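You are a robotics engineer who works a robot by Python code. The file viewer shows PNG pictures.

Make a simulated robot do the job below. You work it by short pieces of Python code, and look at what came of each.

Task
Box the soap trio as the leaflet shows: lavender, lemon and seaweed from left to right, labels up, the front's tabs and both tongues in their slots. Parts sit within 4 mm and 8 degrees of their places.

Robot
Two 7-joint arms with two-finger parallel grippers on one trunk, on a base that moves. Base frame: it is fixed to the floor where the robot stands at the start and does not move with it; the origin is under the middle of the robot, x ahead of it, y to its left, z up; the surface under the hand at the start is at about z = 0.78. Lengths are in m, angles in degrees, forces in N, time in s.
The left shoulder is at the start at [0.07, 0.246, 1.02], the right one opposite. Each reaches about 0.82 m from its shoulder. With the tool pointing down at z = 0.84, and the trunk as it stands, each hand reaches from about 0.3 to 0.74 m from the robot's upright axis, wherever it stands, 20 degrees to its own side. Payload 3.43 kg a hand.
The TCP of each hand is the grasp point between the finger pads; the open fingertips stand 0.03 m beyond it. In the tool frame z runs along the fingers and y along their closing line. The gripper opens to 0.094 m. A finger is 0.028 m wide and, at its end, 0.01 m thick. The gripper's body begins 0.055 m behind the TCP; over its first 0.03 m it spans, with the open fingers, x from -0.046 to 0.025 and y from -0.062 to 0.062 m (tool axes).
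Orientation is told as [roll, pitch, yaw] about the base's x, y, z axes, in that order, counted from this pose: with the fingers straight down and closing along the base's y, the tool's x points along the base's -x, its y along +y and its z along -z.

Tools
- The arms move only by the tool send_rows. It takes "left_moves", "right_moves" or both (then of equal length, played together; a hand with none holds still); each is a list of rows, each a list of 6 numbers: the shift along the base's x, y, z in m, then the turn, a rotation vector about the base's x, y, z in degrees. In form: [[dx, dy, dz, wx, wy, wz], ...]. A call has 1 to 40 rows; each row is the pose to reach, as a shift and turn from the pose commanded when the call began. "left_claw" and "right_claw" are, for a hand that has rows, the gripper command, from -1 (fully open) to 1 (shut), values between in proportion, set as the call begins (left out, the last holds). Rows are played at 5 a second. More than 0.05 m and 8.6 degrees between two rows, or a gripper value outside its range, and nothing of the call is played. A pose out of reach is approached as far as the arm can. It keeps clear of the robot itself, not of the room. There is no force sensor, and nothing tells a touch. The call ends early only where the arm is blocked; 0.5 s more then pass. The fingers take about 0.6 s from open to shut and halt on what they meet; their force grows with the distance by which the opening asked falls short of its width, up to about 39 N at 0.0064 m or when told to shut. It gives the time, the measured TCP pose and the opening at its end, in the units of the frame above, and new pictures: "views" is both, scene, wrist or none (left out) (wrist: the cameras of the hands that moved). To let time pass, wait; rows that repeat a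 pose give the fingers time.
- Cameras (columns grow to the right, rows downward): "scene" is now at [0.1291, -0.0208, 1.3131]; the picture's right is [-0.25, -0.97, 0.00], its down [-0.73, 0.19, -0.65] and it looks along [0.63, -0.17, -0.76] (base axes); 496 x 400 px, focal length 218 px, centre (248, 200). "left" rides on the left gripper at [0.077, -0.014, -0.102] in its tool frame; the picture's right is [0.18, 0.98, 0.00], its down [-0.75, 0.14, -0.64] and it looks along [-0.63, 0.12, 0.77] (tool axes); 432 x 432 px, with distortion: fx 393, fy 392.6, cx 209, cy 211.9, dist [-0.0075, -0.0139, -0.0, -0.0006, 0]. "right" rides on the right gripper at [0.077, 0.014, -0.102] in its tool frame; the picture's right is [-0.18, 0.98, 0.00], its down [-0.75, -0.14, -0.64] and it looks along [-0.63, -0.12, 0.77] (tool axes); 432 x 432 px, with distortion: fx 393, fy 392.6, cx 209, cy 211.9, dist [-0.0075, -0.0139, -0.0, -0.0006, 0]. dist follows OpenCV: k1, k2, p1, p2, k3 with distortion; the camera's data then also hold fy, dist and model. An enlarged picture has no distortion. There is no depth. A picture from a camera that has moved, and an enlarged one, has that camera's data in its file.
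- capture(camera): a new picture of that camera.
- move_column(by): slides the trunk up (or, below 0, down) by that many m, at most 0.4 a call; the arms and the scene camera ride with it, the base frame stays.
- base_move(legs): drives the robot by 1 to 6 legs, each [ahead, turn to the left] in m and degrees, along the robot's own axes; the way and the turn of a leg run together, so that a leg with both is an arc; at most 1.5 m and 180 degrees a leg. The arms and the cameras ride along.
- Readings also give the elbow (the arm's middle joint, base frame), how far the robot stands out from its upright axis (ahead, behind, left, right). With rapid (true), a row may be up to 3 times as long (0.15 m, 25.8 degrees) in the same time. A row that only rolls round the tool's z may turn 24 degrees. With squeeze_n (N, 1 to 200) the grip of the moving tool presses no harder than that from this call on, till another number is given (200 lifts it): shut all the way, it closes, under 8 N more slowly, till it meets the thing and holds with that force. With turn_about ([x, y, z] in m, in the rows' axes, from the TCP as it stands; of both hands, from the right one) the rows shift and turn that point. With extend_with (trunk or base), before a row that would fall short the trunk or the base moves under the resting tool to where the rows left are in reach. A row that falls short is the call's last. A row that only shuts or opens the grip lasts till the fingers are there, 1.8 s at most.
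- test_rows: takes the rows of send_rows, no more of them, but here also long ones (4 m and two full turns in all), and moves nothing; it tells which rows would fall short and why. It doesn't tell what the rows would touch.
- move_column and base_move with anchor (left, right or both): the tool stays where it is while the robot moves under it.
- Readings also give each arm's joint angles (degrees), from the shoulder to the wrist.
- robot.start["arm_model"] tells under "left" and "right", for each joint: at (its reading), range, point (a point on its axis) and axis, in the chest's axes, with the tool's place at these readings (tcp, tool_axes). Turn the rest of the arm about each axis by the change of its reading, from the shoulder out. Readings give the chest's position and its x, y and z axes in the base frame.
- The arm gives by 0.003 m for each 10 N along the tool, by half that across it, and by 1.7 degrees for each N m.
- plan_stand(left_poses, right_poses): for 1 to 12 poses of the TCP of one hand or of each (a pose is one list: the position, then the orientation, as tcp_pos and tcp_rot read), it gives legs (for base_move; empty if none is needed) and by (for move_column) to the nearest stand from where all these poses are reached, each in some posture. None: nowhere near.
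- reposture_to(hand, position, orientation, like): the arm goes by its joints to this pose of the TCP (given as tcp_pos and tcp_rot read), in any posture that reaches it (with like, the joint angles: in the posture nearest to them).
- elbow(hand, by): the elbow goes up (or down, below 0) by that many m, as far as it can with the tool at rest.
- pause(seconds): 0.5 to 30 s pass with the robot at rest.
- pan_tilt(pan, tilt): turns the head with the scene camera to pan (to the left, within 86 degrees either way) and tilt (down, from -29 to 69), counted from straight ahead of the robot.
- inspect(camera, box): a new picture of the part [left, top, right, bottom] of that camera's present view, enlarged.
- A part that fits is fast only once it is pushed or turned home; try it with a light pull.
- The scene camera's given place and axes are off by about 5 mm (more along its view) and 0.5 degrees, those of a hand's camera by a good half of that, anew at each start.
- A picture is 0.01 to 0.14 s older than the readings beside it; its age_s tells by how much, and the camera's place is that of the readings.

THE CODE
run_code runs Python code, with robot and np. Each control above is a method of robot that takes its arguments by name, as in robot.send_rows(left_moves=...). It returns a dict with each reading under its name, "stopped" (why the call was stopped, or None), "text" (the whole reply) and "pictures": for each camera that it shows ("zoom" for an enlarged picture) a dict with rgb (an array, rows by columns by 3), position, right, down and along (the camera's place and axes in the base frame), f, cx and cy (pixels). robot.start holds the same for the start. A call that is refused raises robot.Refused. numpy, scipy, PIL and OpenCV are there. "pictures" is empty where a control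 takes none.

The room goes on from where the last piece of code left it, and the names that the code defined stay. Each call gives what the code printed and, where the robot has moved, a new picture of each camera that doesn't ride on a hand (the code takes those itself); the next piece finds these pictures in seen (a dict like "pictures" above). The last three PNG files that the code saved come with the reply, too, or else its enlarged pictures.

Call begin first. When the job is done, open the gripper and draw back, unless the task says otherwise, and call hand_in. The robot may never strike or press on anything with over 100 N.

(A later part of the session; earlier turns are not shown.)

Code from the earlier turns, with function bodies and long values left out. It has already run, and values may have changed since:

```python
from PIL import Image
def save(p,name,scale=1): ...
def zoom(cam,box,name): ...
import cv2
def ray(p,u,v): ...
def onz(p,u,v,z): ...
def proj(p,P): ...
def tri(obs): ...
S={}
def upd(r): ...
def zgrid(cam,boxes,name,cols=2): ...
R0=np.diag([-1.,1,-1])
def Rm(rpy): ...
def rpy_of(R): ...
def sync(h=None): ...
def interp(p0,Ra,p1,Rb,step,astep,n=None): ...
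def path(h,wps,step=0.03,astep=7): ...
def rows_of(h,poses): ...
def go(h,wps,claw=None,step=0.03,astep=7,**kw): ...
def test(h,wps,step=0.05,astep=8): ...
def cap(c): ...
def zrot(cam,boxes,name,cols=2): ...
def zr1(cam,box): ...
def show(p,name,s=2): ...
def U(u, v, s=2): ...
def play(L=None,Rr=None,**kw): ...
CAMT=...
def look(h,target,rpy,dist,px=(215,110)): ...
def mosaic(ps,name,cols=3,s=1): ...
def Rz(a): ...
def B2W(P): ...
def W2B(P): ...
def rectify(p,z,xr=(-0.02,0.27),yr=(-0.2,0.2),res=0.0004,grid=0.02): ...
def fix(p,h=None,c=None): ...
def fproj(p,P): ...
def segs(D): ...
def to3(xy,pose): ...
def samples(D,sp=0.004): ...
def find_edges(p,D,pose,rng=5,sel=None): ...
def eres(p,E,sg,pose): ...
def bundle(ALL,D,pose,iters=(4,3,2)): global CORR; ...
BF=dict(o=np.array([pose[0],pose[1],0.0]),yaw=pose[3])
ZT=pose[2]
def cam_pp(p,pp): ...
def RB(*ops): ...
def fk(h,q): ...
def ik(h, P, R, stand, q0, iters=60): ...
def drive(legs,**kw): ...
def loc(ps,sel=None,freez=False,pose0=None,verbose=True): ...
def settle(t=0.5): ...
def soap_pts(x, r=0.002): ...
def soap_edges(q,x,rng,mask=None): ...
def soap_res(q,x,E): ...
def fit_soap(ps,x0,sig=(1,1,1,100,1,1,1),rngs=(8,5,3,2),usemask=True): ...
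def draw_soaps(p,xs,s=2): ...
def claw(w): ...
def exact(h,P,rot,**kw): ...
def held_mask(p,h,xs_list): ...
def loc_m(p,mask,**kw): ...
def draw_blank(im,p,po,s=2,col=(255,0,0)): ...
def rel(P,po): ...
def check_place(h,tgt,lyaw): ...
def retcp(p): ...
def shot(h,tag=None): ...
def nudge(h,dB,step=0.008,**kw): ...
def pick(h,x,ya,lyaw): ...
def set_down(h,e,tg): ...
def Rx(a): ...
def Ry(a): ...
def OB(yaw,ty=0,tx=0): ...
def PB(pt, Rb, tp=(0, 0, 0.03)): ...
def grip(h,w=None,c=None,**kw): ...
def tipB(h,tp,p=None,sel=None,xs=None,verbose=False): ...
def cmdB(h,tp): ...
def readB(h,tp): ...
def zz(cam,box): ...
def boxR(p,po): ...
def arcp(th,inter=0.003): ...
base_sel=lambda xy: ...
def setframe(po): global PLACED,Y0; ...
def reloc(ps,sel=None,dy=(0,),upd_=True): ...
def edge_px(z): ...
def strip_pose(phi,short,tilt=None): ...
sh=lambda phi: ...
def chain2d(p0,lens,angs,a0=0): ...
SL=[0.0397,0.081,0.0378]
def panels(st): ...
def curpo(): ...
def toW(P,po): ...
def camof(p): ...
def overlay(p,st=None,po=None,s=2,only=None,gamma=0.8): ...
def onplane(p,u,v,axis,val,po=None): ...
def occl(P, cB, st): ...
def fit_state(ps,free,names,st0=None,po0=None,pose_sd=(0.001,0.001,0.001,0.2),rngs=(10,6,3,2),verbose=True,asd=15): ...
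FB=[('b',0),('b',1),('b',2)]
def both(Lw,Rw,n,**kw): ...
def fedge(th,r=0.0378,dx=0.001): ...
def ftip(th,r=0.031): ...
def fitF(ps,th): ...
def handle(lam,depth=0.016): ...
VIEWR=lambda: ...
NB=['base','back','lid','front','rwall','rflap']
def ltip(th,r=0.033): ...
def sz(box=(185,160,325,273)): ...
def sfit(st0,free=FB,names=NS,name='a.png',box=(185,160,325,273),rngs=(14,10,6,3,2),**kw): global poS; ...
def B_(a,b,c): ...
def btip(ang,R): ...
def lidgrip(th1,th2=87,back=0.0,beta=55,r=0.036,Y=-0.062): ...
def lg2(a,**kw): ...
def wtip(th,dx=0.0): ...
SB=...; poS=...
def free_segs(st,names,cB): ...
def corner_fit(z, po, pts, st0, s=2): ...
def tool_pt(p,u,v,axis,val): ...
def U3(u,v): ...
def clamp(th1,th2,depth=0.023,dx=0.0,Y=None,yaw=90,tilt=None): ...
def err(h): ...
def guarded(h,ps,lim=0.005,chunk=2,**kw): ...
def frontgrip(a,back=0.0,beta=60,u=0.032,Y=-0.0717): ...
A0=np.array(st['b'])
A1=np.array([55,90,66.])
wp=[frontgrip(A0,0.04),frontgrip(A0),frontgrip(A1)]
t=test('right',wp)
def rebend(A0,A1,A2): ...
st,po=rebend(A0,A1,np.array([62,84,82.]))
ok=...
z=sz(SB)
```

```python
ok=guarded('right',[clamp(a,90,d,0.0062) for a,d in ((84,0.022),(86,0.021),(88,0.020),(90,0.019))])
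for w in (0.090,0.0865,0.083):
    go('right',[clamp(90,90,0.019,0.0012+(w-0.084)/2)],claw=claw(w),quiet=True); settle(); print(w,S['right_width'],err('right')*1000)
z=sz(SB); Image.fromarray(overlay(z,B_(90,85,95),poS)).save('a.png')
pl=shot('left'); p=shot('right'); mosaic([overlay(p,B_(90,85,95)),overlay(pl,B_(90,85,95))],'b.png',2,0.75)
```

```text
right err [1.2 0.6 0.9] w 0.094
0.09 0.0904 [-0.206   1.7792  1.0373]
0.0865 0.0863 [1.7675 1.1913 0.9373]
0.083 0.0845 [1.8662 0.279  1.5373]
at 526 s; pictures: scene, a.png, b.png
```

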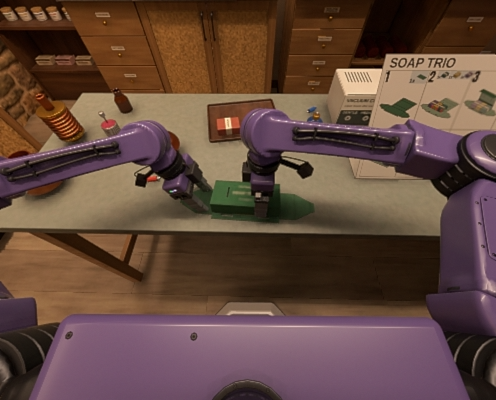

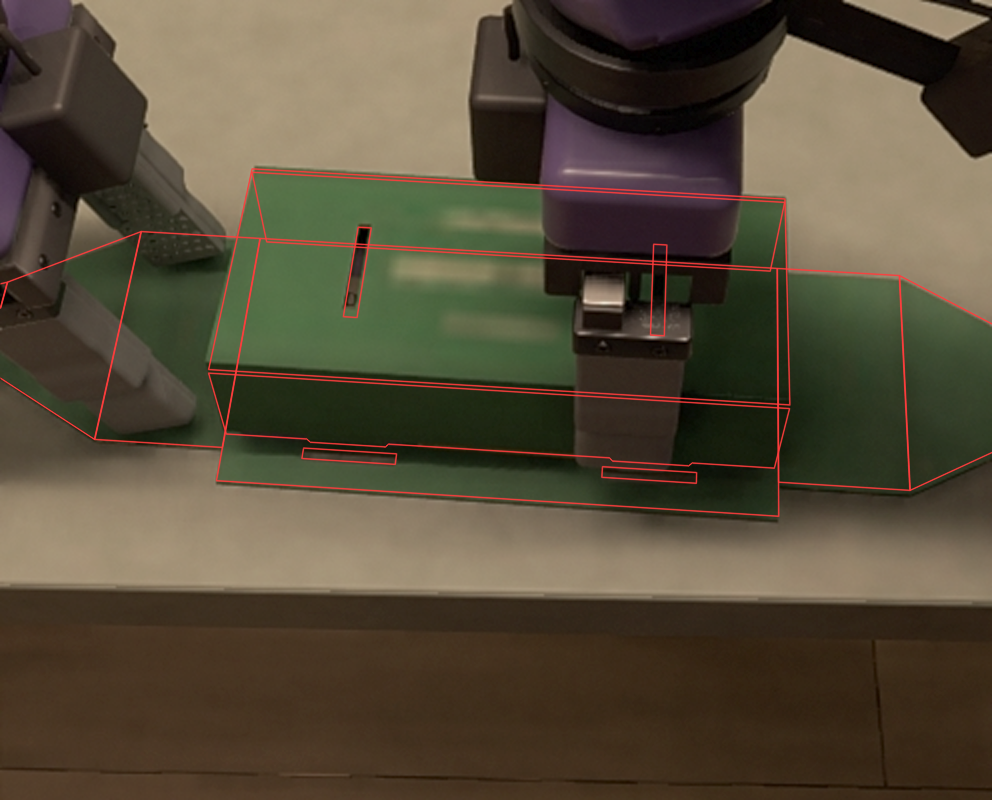

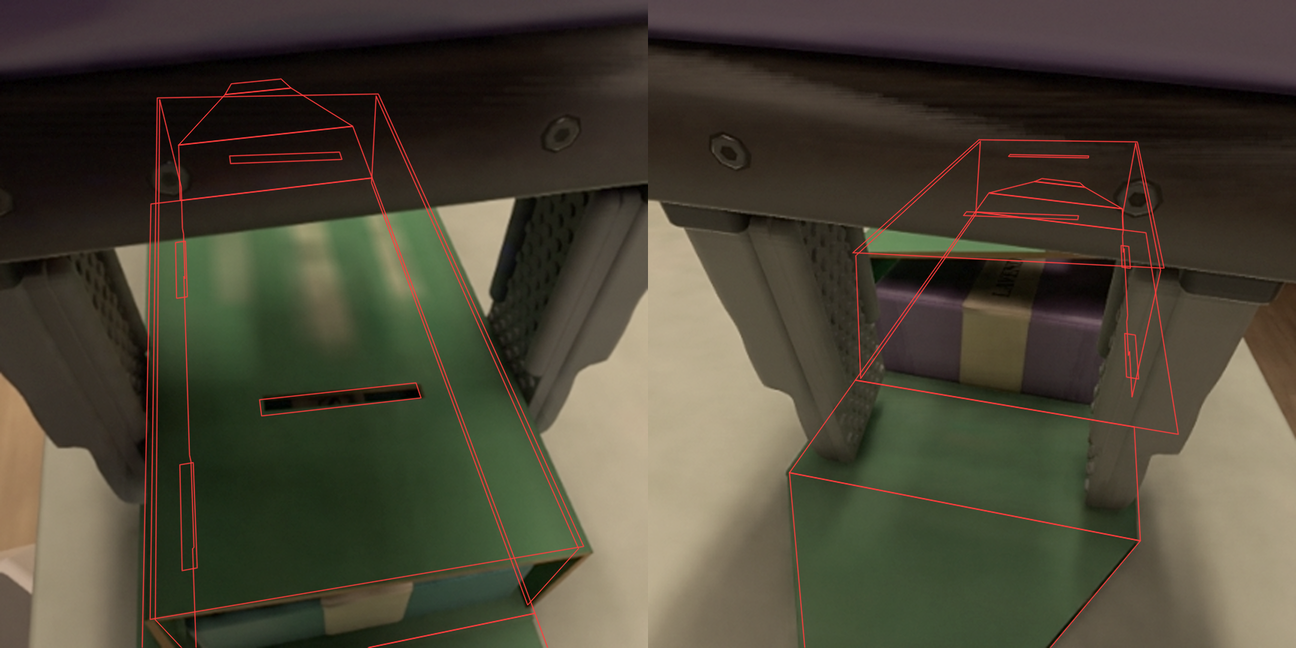

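```python
def bright(z,g=0.5): return (255*(np.asarray(z['rgb'])/255.)**g).astype(np.uint8)
TB=(205,198,255,228)
z1=sz(TB)
ok=guarded('right',[clamp(90,90,d,0.0012) for d in (0.0207,0.0224,0.024)],chunk=3); settle(); z2=sz(TB)
pl=shot('left'); p=shot('right')
Image.fromarray(np.hstack([bright(z1),bright(z2)])).resize((1488,600),Image.LANCZOS).save('a.png'); mosaic([overlay(p,B_(90,88,92)),overlay(pl,B_(90,88,92))],'b.png',2,0.75)
```

```text
GUARD at 0 [1.6 1.8 4.8]
at 528 s; pictures: scene, a.png, b.png
```

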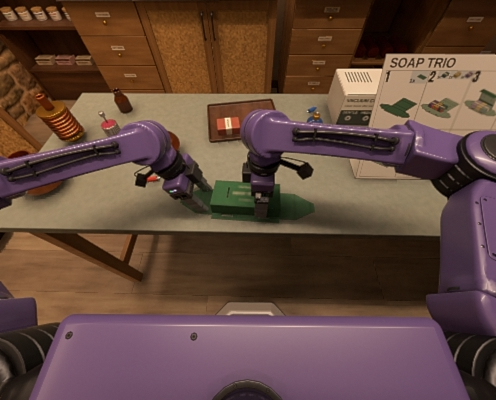

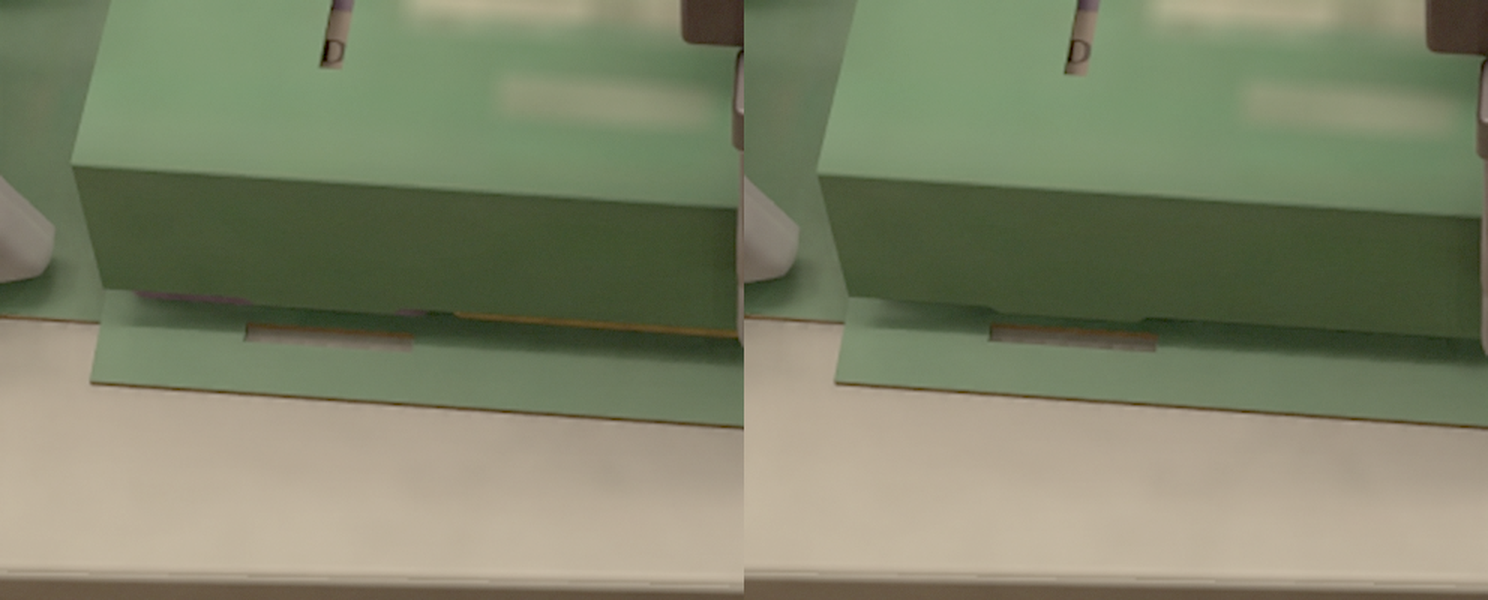

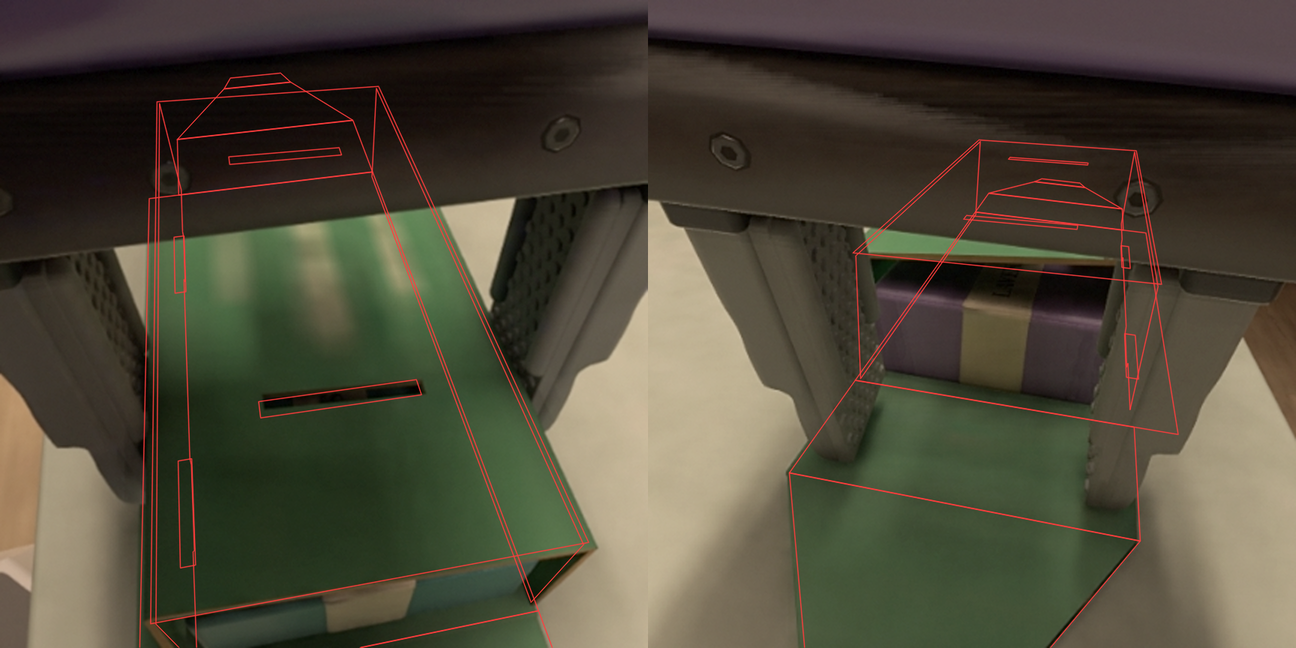

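```python
def tabview(zs,name='a.png',cols=2,g=0.5):
    ims=[bright(z,g)[60:330,20:476] for z in zs]
    while len(ims)%cols: ims.append(np.zeros_like(ims[0]))
    big=np.vstack([np.hstack(ims[i:i+cols]) for i in range(0,len(ims),cols)]); Image.fromarray(big).resize((int(big.shape[1]*1.4),int(big.shape[0]*1.4)),Image.LANCZOS).save(name)
zs=[]
for d in (0.023,0.026,0.028,0.030):
    go('right',[clamp(90,90,d,0.0012)],quiet=True,step=0.002); e=err('right'); print(d,np.round(e*1000,1),S['right_width'],np.round(readB('right',(0,0,0.03))*1000,1),S['right_tcp_rot']); zs.append(sz(TB))
    if e[2]>0.008: break
tabview(zs); pl=shot('left'); p=shot('right'); mosaic([overlay(p,B_(90,90,90)),overlay(pl,B_(90,90,90))],'b.png',2,0.75)
```

```text
0.023 [0.5 0.2 2.7] 0.0845 [ 52.9 -39.9  20.9] [-0.2, 0.2, 77.4]
0.026 [1.8 1.6 4.5] 0.0848 [ 54.4 -38.5  19.7] [-0.6, 0.2, 77.4]
0.028 [1.6 1.1 2.8] 0.0847 [ 54.2 -39.   16. ] [-0.7, 0.2, 77.4]
0.03 [ 2.2 -0.7  5.4] 0.0848 [ 54.9 -40.8  16.6] [-0.8, 0.2, 77.4]
at 531 s; pictures: scene, a.png, b.png
```

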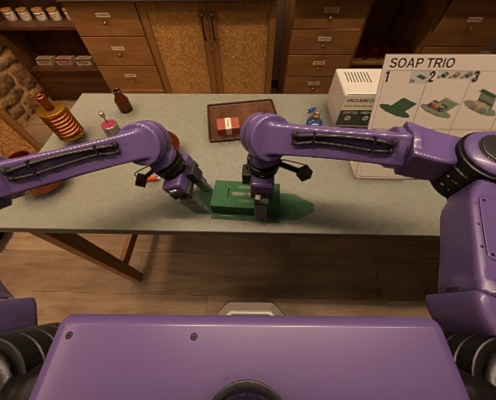

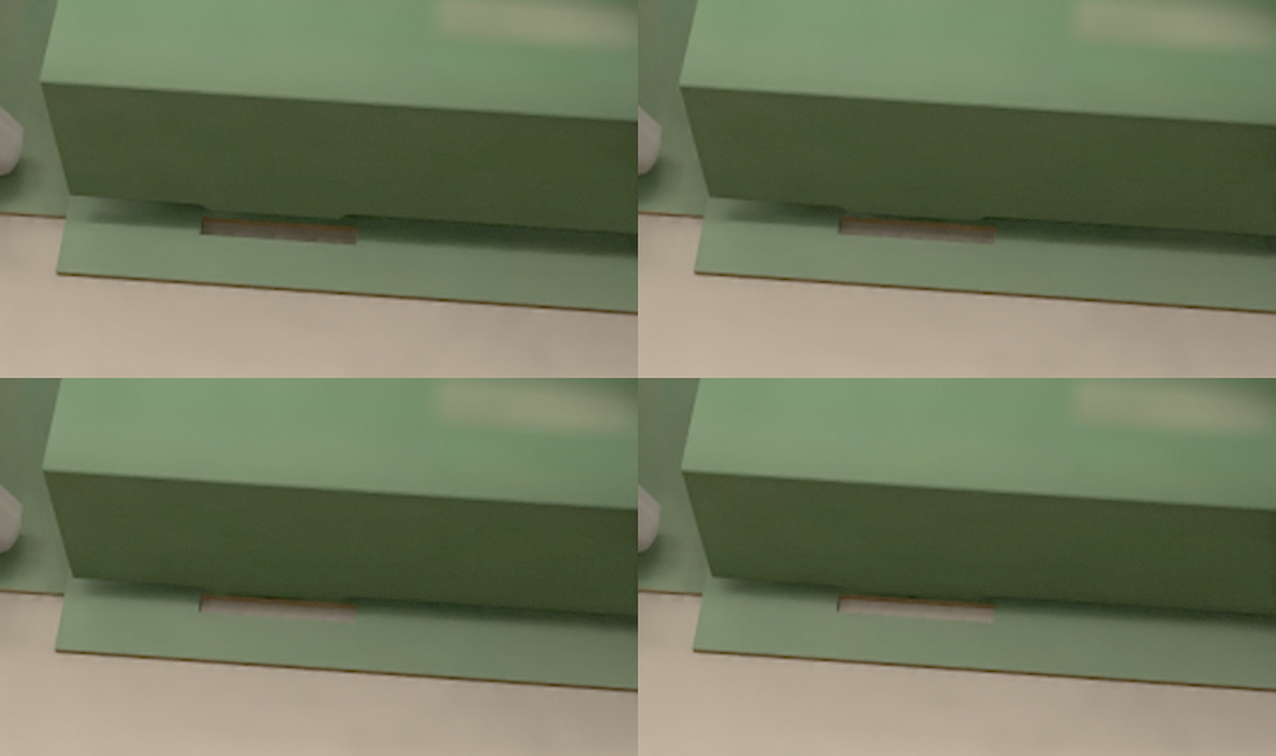

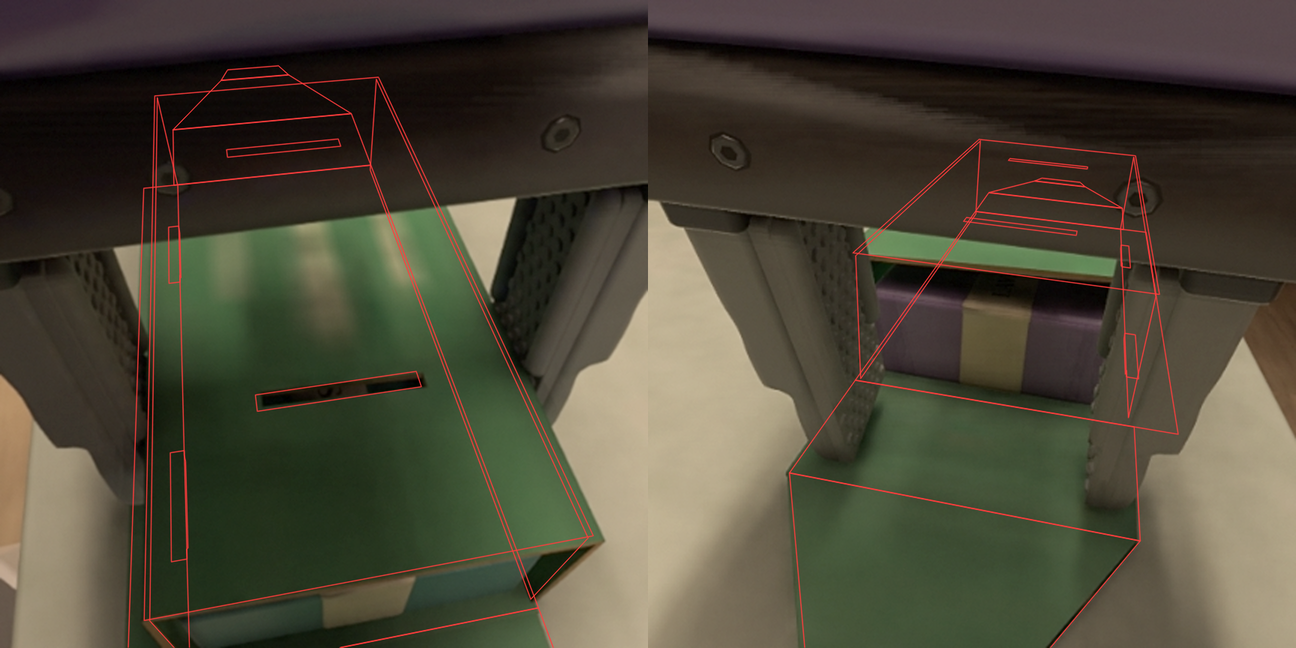

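```python
zs=[]
def cl(d,dx,w=None,tilt=0.0,lab=''):
    kw={} if w is None else dict(claw=claw(w))
    go('right',[clamp(90,90,d,dx,tilt=tilt)],quiet=True,step=0.002,**kw); settle(); e=err('right'); print(d,dx,np.round(e*1000,1),S['right_width'],np.round(readB('right',(0,0,0.03))*1000,1),S['right_tcp_rot']); zs.append(sz(TB))
cl(0.024,0.0012)
cl(0.024,0.0035,w=0.0862)
tabview(zs); pl=shot('left'); p=shot('right'); mosaic([overlay(p,B_(90,90,90)),overlay(pl,B_(90,90,90))],'b.png',2,0.75)
```

```text
0.024 0.0012 [1.1 0.2 0.6] 0.0847 [ 53.4 -40.   17.8] [0.0, 0.3, 77.5]
0.024 0.0035 [2.1 0.8 0.6] 0.0861 [ 52.1 -39.3  17.8] [0.0, 0.3, 77.6]
at 534 s; pictures: scene, a.png, b.png
```

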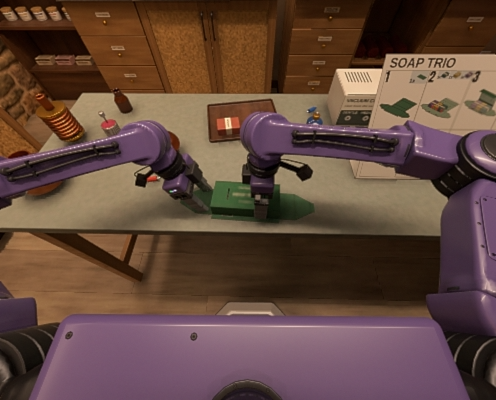

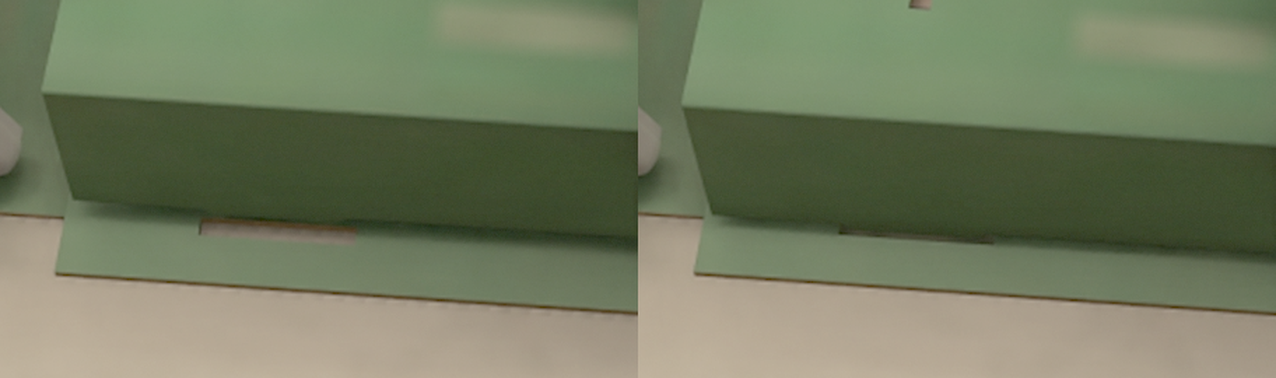

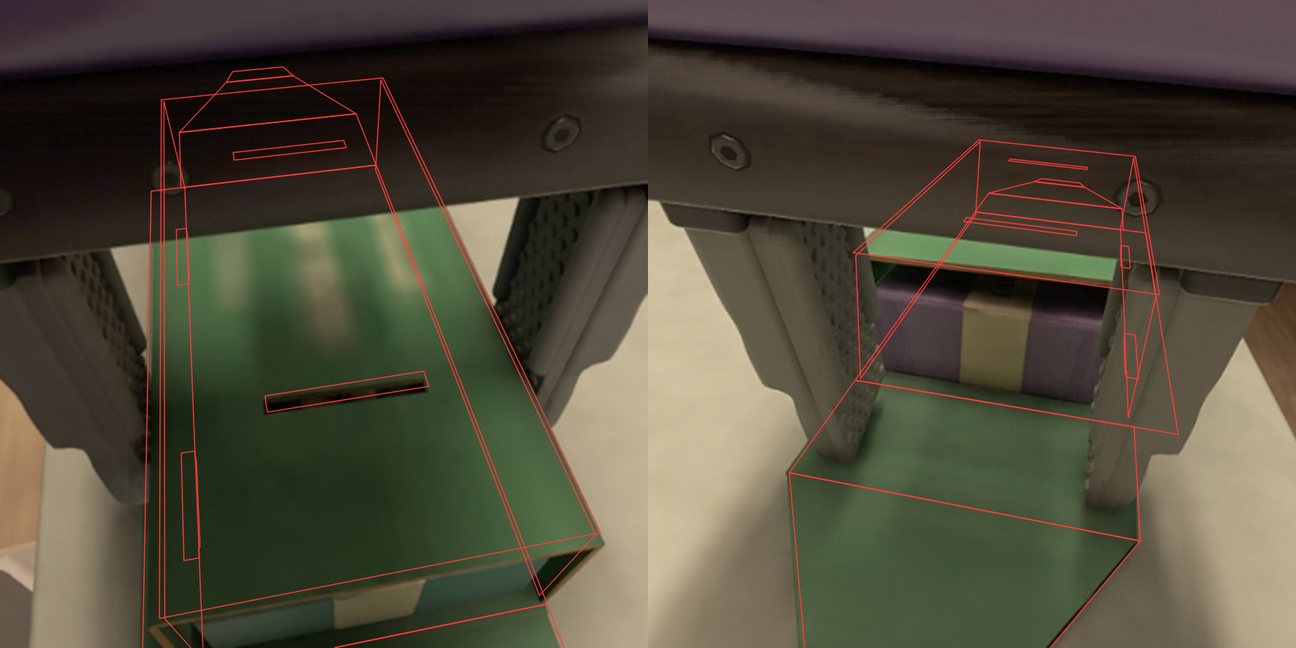

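```python
cl(0.027,0.0035); cl(0.029,0.0035)
tabview(zs[1:]+[sz((245,200,295,230))])
```

```text
0.027 0.0035 [1.  0.2 0.5] 0.0861 [ 51.1 -39.9  14.7] [-0.1, 0.2, 77.5]
0.029 0.0035 [2.1 0.6 1.3] 0.0861 [ 52.2 -39.5  13.5] [-0.2, 0.2, 77.5]
at 536 s; pictures: scene, a.png
```

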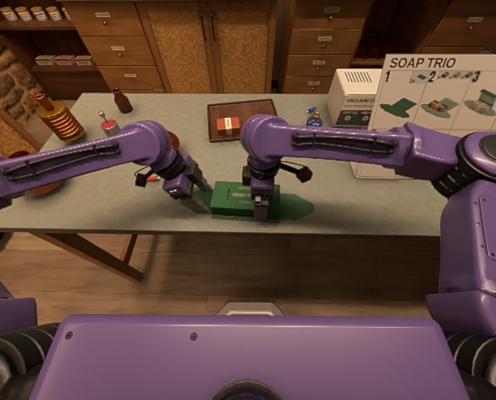

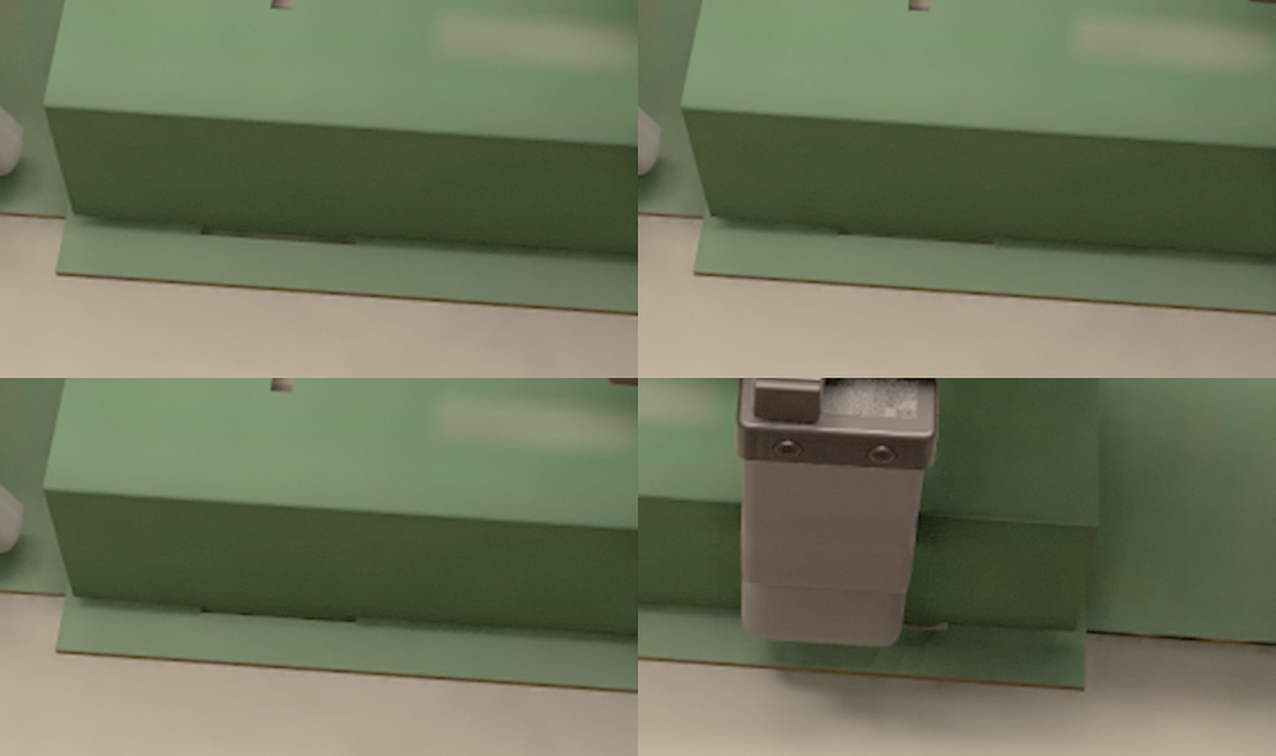

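```python
grip('right',w=0.0835,quiet=True); settle(); print(S['right_width'],err('right')*1000)
nudge('left',[0,0,0.012],step=0.003,quiet=True); nudge('left',[0,0.025,0.06],step=0.02,quiet=True)
def lookB(h,tB,Rb,dist,px=(215,110)):
    R=Rz(BF['yaw'])@Rb; c,A_=CAMT[h]; d=A_[2]+A_[0]*(px[0]-209)/393+A_[1]*(px[1]-212)/393; d/=np.linalg.norm(d)
    return (B2W([tB[0],tB[1],tB[2]+ZT])-R@d*dist-R@c,R)
Rv=Rz(-35)@Ry(-42)@R0; V1=lookB('left',(0.012,0.045,0.005),Rv,0.235,px=(200,100)); print(W2B(V1[0])-[0,0,ZT])
wp=[PB((-0.02,0.18,0.1),OB(-60,tx=-15)),V1]
t=test('left',wp)
if 'every row' in t['text']:
    go('left',wp[:1],quiet=True,astep=8); go('left',wp[1:],claw=-1,astep=8); settle(); pl=shot('left')
    z=zz('left',[130,40,280,170]); mosaic([overlay(pl,B_(90,90,90),s=1),bright(z,0.6)],'a.png',2,1.7)
```

```text
0.0853 [2.1485 0.5261 1.1373]
[-0.0597  0.0975  0.0769]
left hand would fall short: row 7, 8, 9, 10 (row 7: joint 4 at its end (1 is at the shoulder); short by 0.017 m and 6.0 degrees; the last pose is in reach with the trunk moved by -0.2 m; with extend_with the robot looks for a place from which the rows are in reach)
at 540 s; pictures: scene
```

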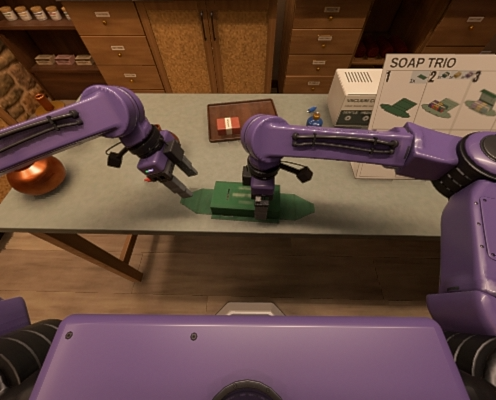

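```python
for yaw in (-60,-68,-75):
    Rv=Rz(yaw)@Ry(-40)@R0; V1=lookB('left',(0.012,0.07,0.005),Rv,0.22,px=(200,150)); print(yaw,W2B(V1[0])-[0,0,ZT])
    t=test('left',[V1])
    if 'every row' in t['text']: break
if 'every row' in t['text']:
    go('left',[(V1[0]+[0,0,0.04],V1[1])],astep=8,quiet=True); go('left',[V1],claw=-1); settle(); pl=shot('left')
    z=zz('left',[140,95,260,215]); mosaic([overlay(pl,B_(90,90,90),s=1),bright(z,0.6)],'a.png',2,1.7)
```

```text
-60 [-0.0308  0.1409  0.0491]
left hand would fall short: row 5 (row 5: joint 4 at its end (1 is at the shoulder); short by 0.019 m and 6.0 degrees; the last pose is in reach with the trunk moved by 0.1 m; with extend_with the robot looks for a place from which the rows are in reach)
-68 [-0.0205  0.1461  0.0491]
every row is in reach
left pos [0.4164, 0.0996, 0.8314] err mm [-0.1  0.8  1.7] rot [-0.2, -40.1, -80.7] w 0.0937 t 542.5
at 543 s; pictures: scene, a.png
```

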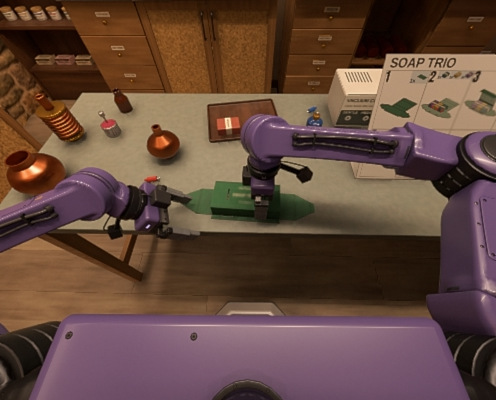

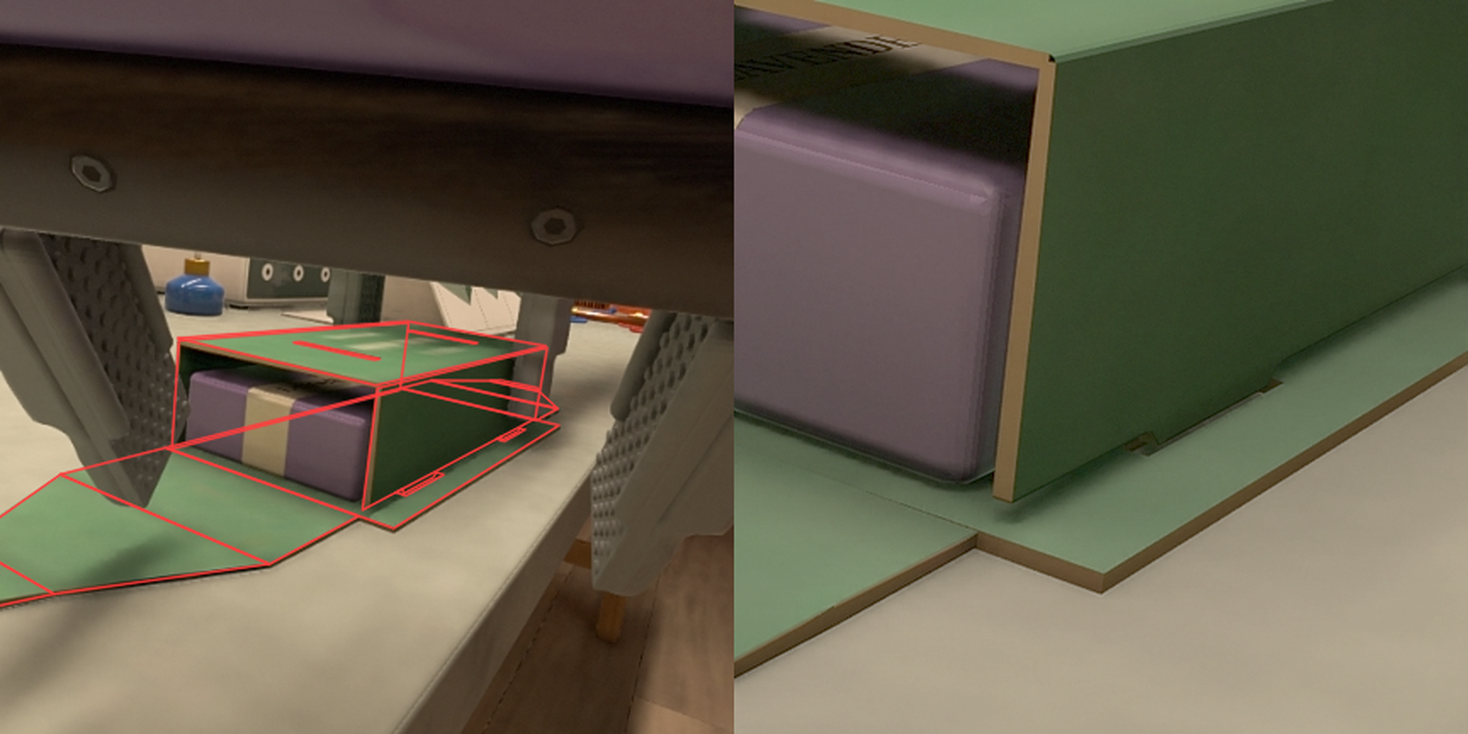

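```python
LB=[170,100,242,172]; zl=[bright(zz('left',LB),0.6)]
for d in (0.032,0.034):
    go('right',[clamp(90,90,d,0.003,tilt=0)],quiet=True,step=0.002); settle(); e=err('right'); print(d,np.round(e*1000,1),S['right_width'],S['right_tcp_rot']); zl.append(bright(zz('left',LB),0.6))
    if e[2]>0.007: break
mosaic(zl,'a.png',3,1.1)
```

```text
0.032 [3.  1.3 3.9] 0.0852 [-0.6, 0.1, 77.3]
0.034 [3.  1.3 5.8] 0.0852 [-0.9, 0.2, 77.3]
at 545 s; pictures: scene, a.png
```

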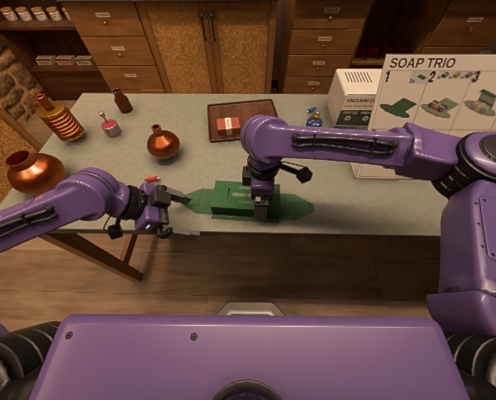

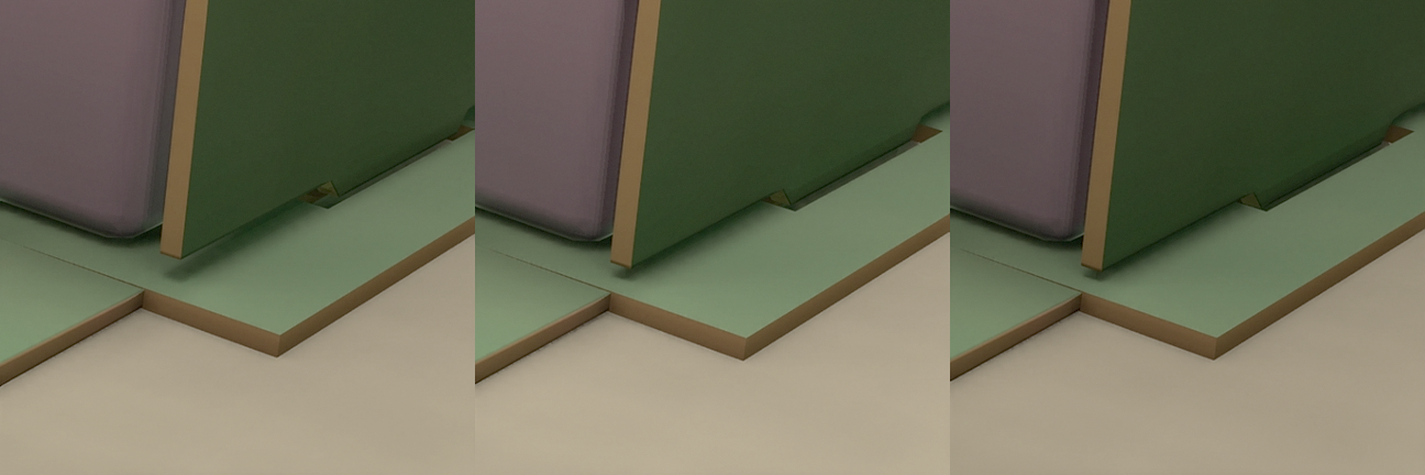

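```python
settle(20)
zl=[bright(zz('left',LB),0.6)]
for d,w in ((0.031,0.0835),(0.030,0.0875),(0.030,0.0905),(0.030,0.094)):
    go('right',[clamp(90,90,d,0.002,tilt=0)],quiet=True,step=0.002,claw=claw(w)); settle(1.0); e=err('right'); print(d,np.round(e*1000,1),S['right_width'],S['right_tcp_rot']); zl.append(bright(zz('left',LB),0.6))
pl=shot('left'); zl.append(overlay(pl,B_(90,90,90),s=1)); mosaic(zl,'a.png',3,1.1)
```

```text
0.031 [2.3 1.3 2.8] 0.0852 [-0.6, 0.1, 77.3]
0.03 [2.7 1.4 1.8] 0.0878 [-0.6, 0.1, 77.3]
0.03 [2.4 1.4 1.5] 0.0907 [-0.5, 0.1, 77.2]
0.03 [1.8 1.4 1.9] 0.0935 [-0.4, 0.1, 77.2]
at 572 s; pictures: scene, a.png
```

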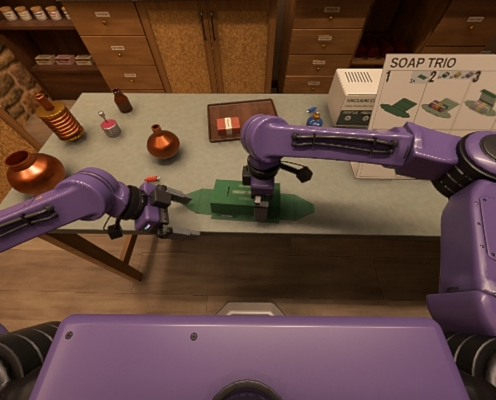

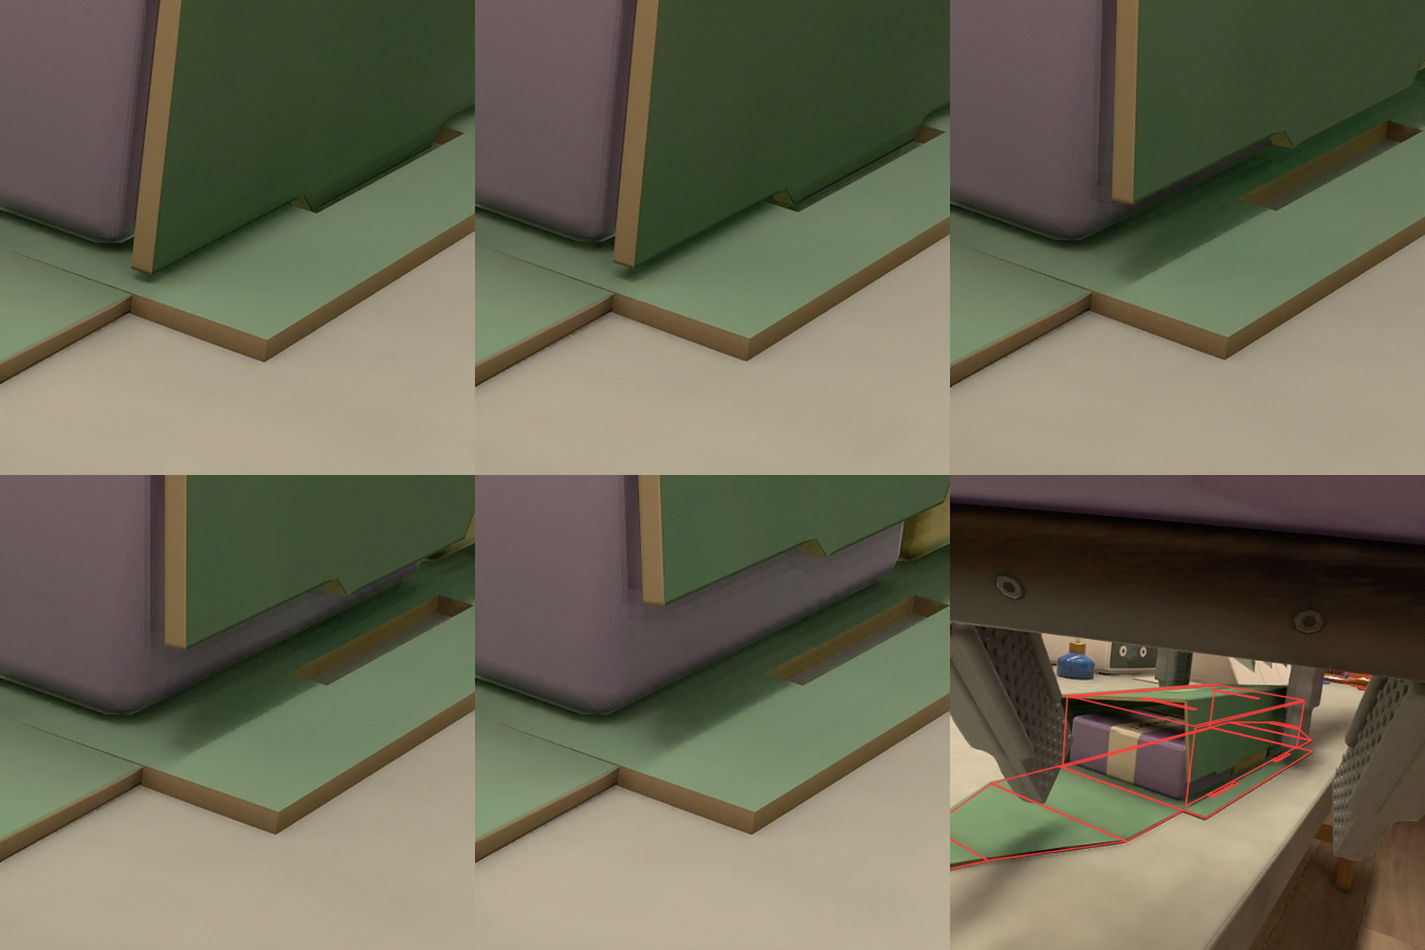

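```python
st,po=fit_state([pl],FB,['base','back','lid','front','lwall','lflap','lidback'],st0=B_(82,90,90),rngs=(8,5,3,2),pose_sd=(0.003,0.003,0.002,0.7))
mosaic([overlay(pl,st,po,s=3)[200:900,300:1100]],'a.png',1,1.3)
```

```text
fit {'b': [91.5, 80.4, 90.0], 'l': [0, 0, 0], 'r': [0, 0, 0]} inl 112 / 138 shift [-1.   2.   1.1] dyaw -0.21
at 572 s; pictures: a.png
```

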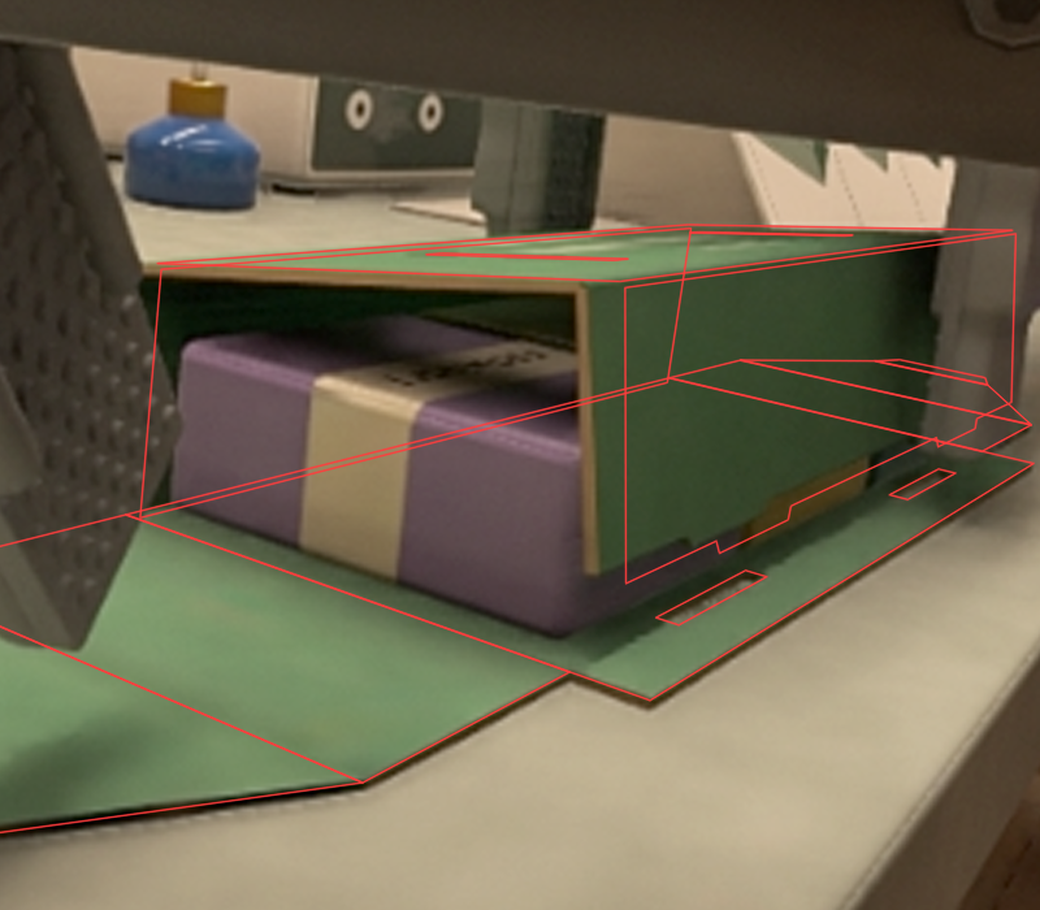

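```python
def UC(u,v): return (1099-u/1.3+0.5)/3-0.5,(899-v/1.3+0.5)/3-0.5
f_=onplane(pl,*UC(583,286),1,0.0867,po); e_=onplane(pl,*UC(591,574),1,0.0867,po); m_=onplane(pl,*UC(150,269),1,0.0867,po)
print(f_*1000,e_*1000,m_*1000)
lam=np.degrees(np.arctan2(f_[2]-m_[2],f_[0]-m_[0])); phi=np.degrees(np.arctan2(e_[2]-f_[2],e_[0]-f_[0]))%360
b_=f_-0.081*np.array([np.cos(np.radians(lam)),0,np.sin(np.radians(lam))]); t1=np.degrees(np.arctan2(b_[2]+0.0007,b_[0]-0.094)); print(t1,lam-t1,phi-lam,b_)
```

```text
[17.9614 86.7    49.5454] [11.7722 86.7    12.82  ] [94.3643 86.7    38.4941]
83.9048577937097 87.86473125693313 88.66435572916413 [0.0981 0.0867 0.0379]
at 572 s; pictures: none, as the robot has not moved
```

```python
def endstate(pl,po,name='a.png'):
    im=cv2.resize(bright(pl,0.7),None,fx=3,fy=3,interpolation=cv2.INTER_CUBIC)[200:900,300:1100]; mosaic([im],name,1,1.3)
go('right',[clamp(80,90,0.026,0.0)],quiet=True,step=0.002); settle(); z1=bright(zz('left',LB),0.6)
pl=shot('left'); endstate(pl,po)
```

```text
at 574 s; pictures: scene, a.png
```

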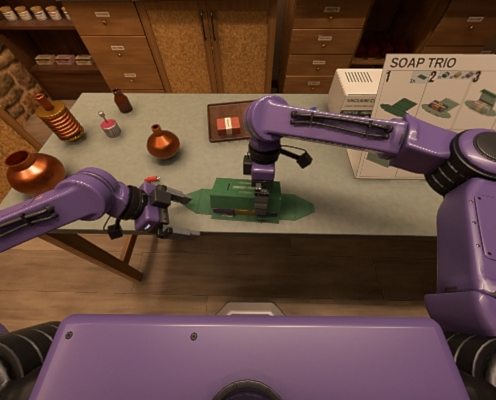

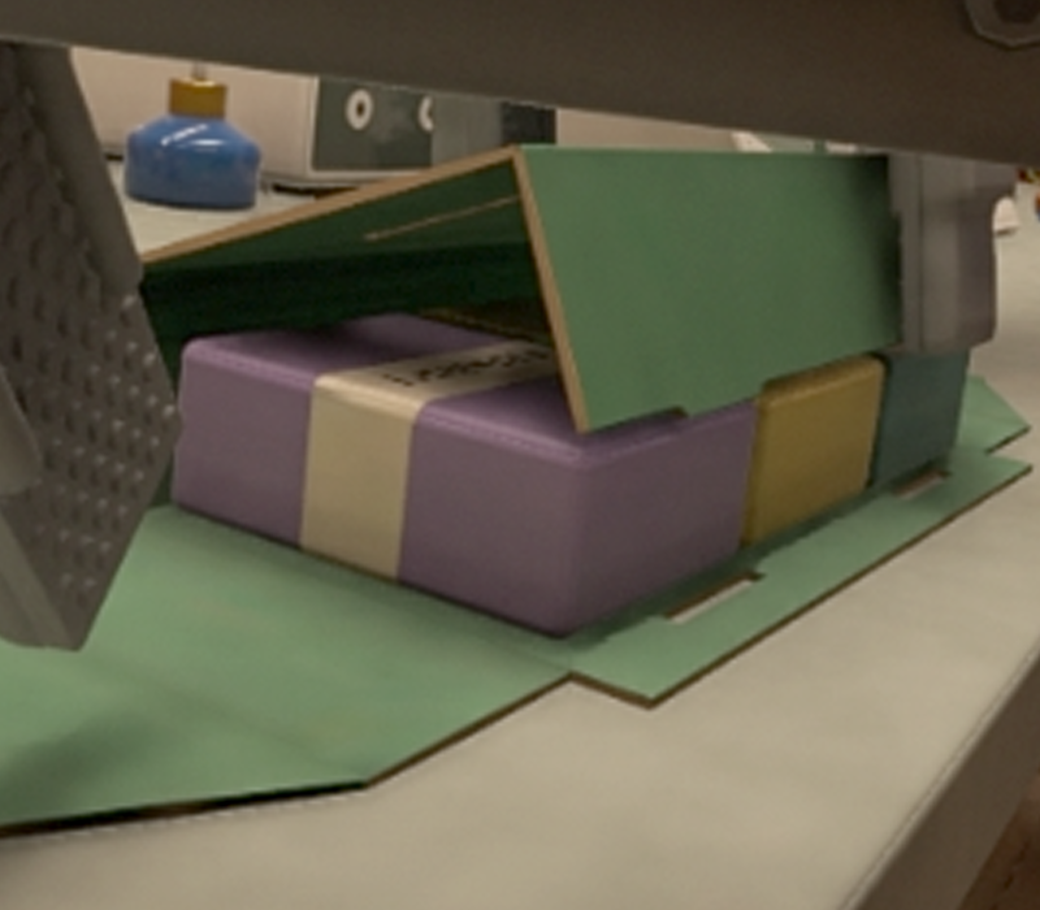

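```python
def ends(pts,po_=None):
    po_=po if po_ is None else po_
    f_=onplane(pl,*UC(*pts[0]),1,0.0867,po_); e_=onplane(pl,*UC(*pts[1]),1,0.0867,po_); m_=onplane(pl,*UC(*pts[2]),1,0.0867,po_)
    lam=np.degrees(np.arctan2(f_[2]-m_[2],f_[0]-m_[0])); phi=np.degrees(np.arctan2(e_[2]-f_[2],e_[0]-f_[0]))%360
    b_=f_-0.081*np.array([np.cos(np.radians(lam)),0,np.sin(np.radians(lam))]); t1=np.degrees(np.arctan2(b_[2]+0.0007,b_[0]-0.094)); print(f_*1000,e_*1000,np.round([t1,lam-t1,phi-lam],1))
ends([(518,151),(584,431),(150,258)])
YC=-0.064
def clamp2(th1,depth,dx,tx=12,tilt=None):
    pts,ds=chain2d((0.094,0),SL,[th1,90,0]); nin=np.array([-ds[1][1],ds[1][0]]); q=pts[1]+ds[1]*(0.0405+dx)+nin*(depth-0.0015)
    return PB((q[0],YC,q[1]),Ry(90-th1 if tilt is None else tilt)@Rx(tx)@Rz(90)@R0)
go('right',[clamp(70,90,0.021,0.001,Y=-0.04)],quiet=True,step=0.003); go('right',[clamp2(70,0.021,0.001)],quiet=True,step=0.006,astep=3); settle()
pl=shot('left'); endstate(pl,po,'b.png')
zl=[]; LB2=[160,120,260,220]
for a in (71,74,77):
    guarded('right',[clamp2(a,0.021,0.006)]); zl.append(bright(zz('left',LB2),0.6))
mosaic(zl,'a.png',3,1.1)
```

```text
[30.0616 86.7    64.9425] [15.4254 86.7    31.0039] [72.3 86.6 87.8]
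right err [ 1.9  1.3 -0.2] w 0.0938
right err [ 0.8  1.8 -0.9] w 0.0939
right err [1.  0.8 0.9] w 0.0939
at 581 s; pictures: scene, b.png, a.png
```

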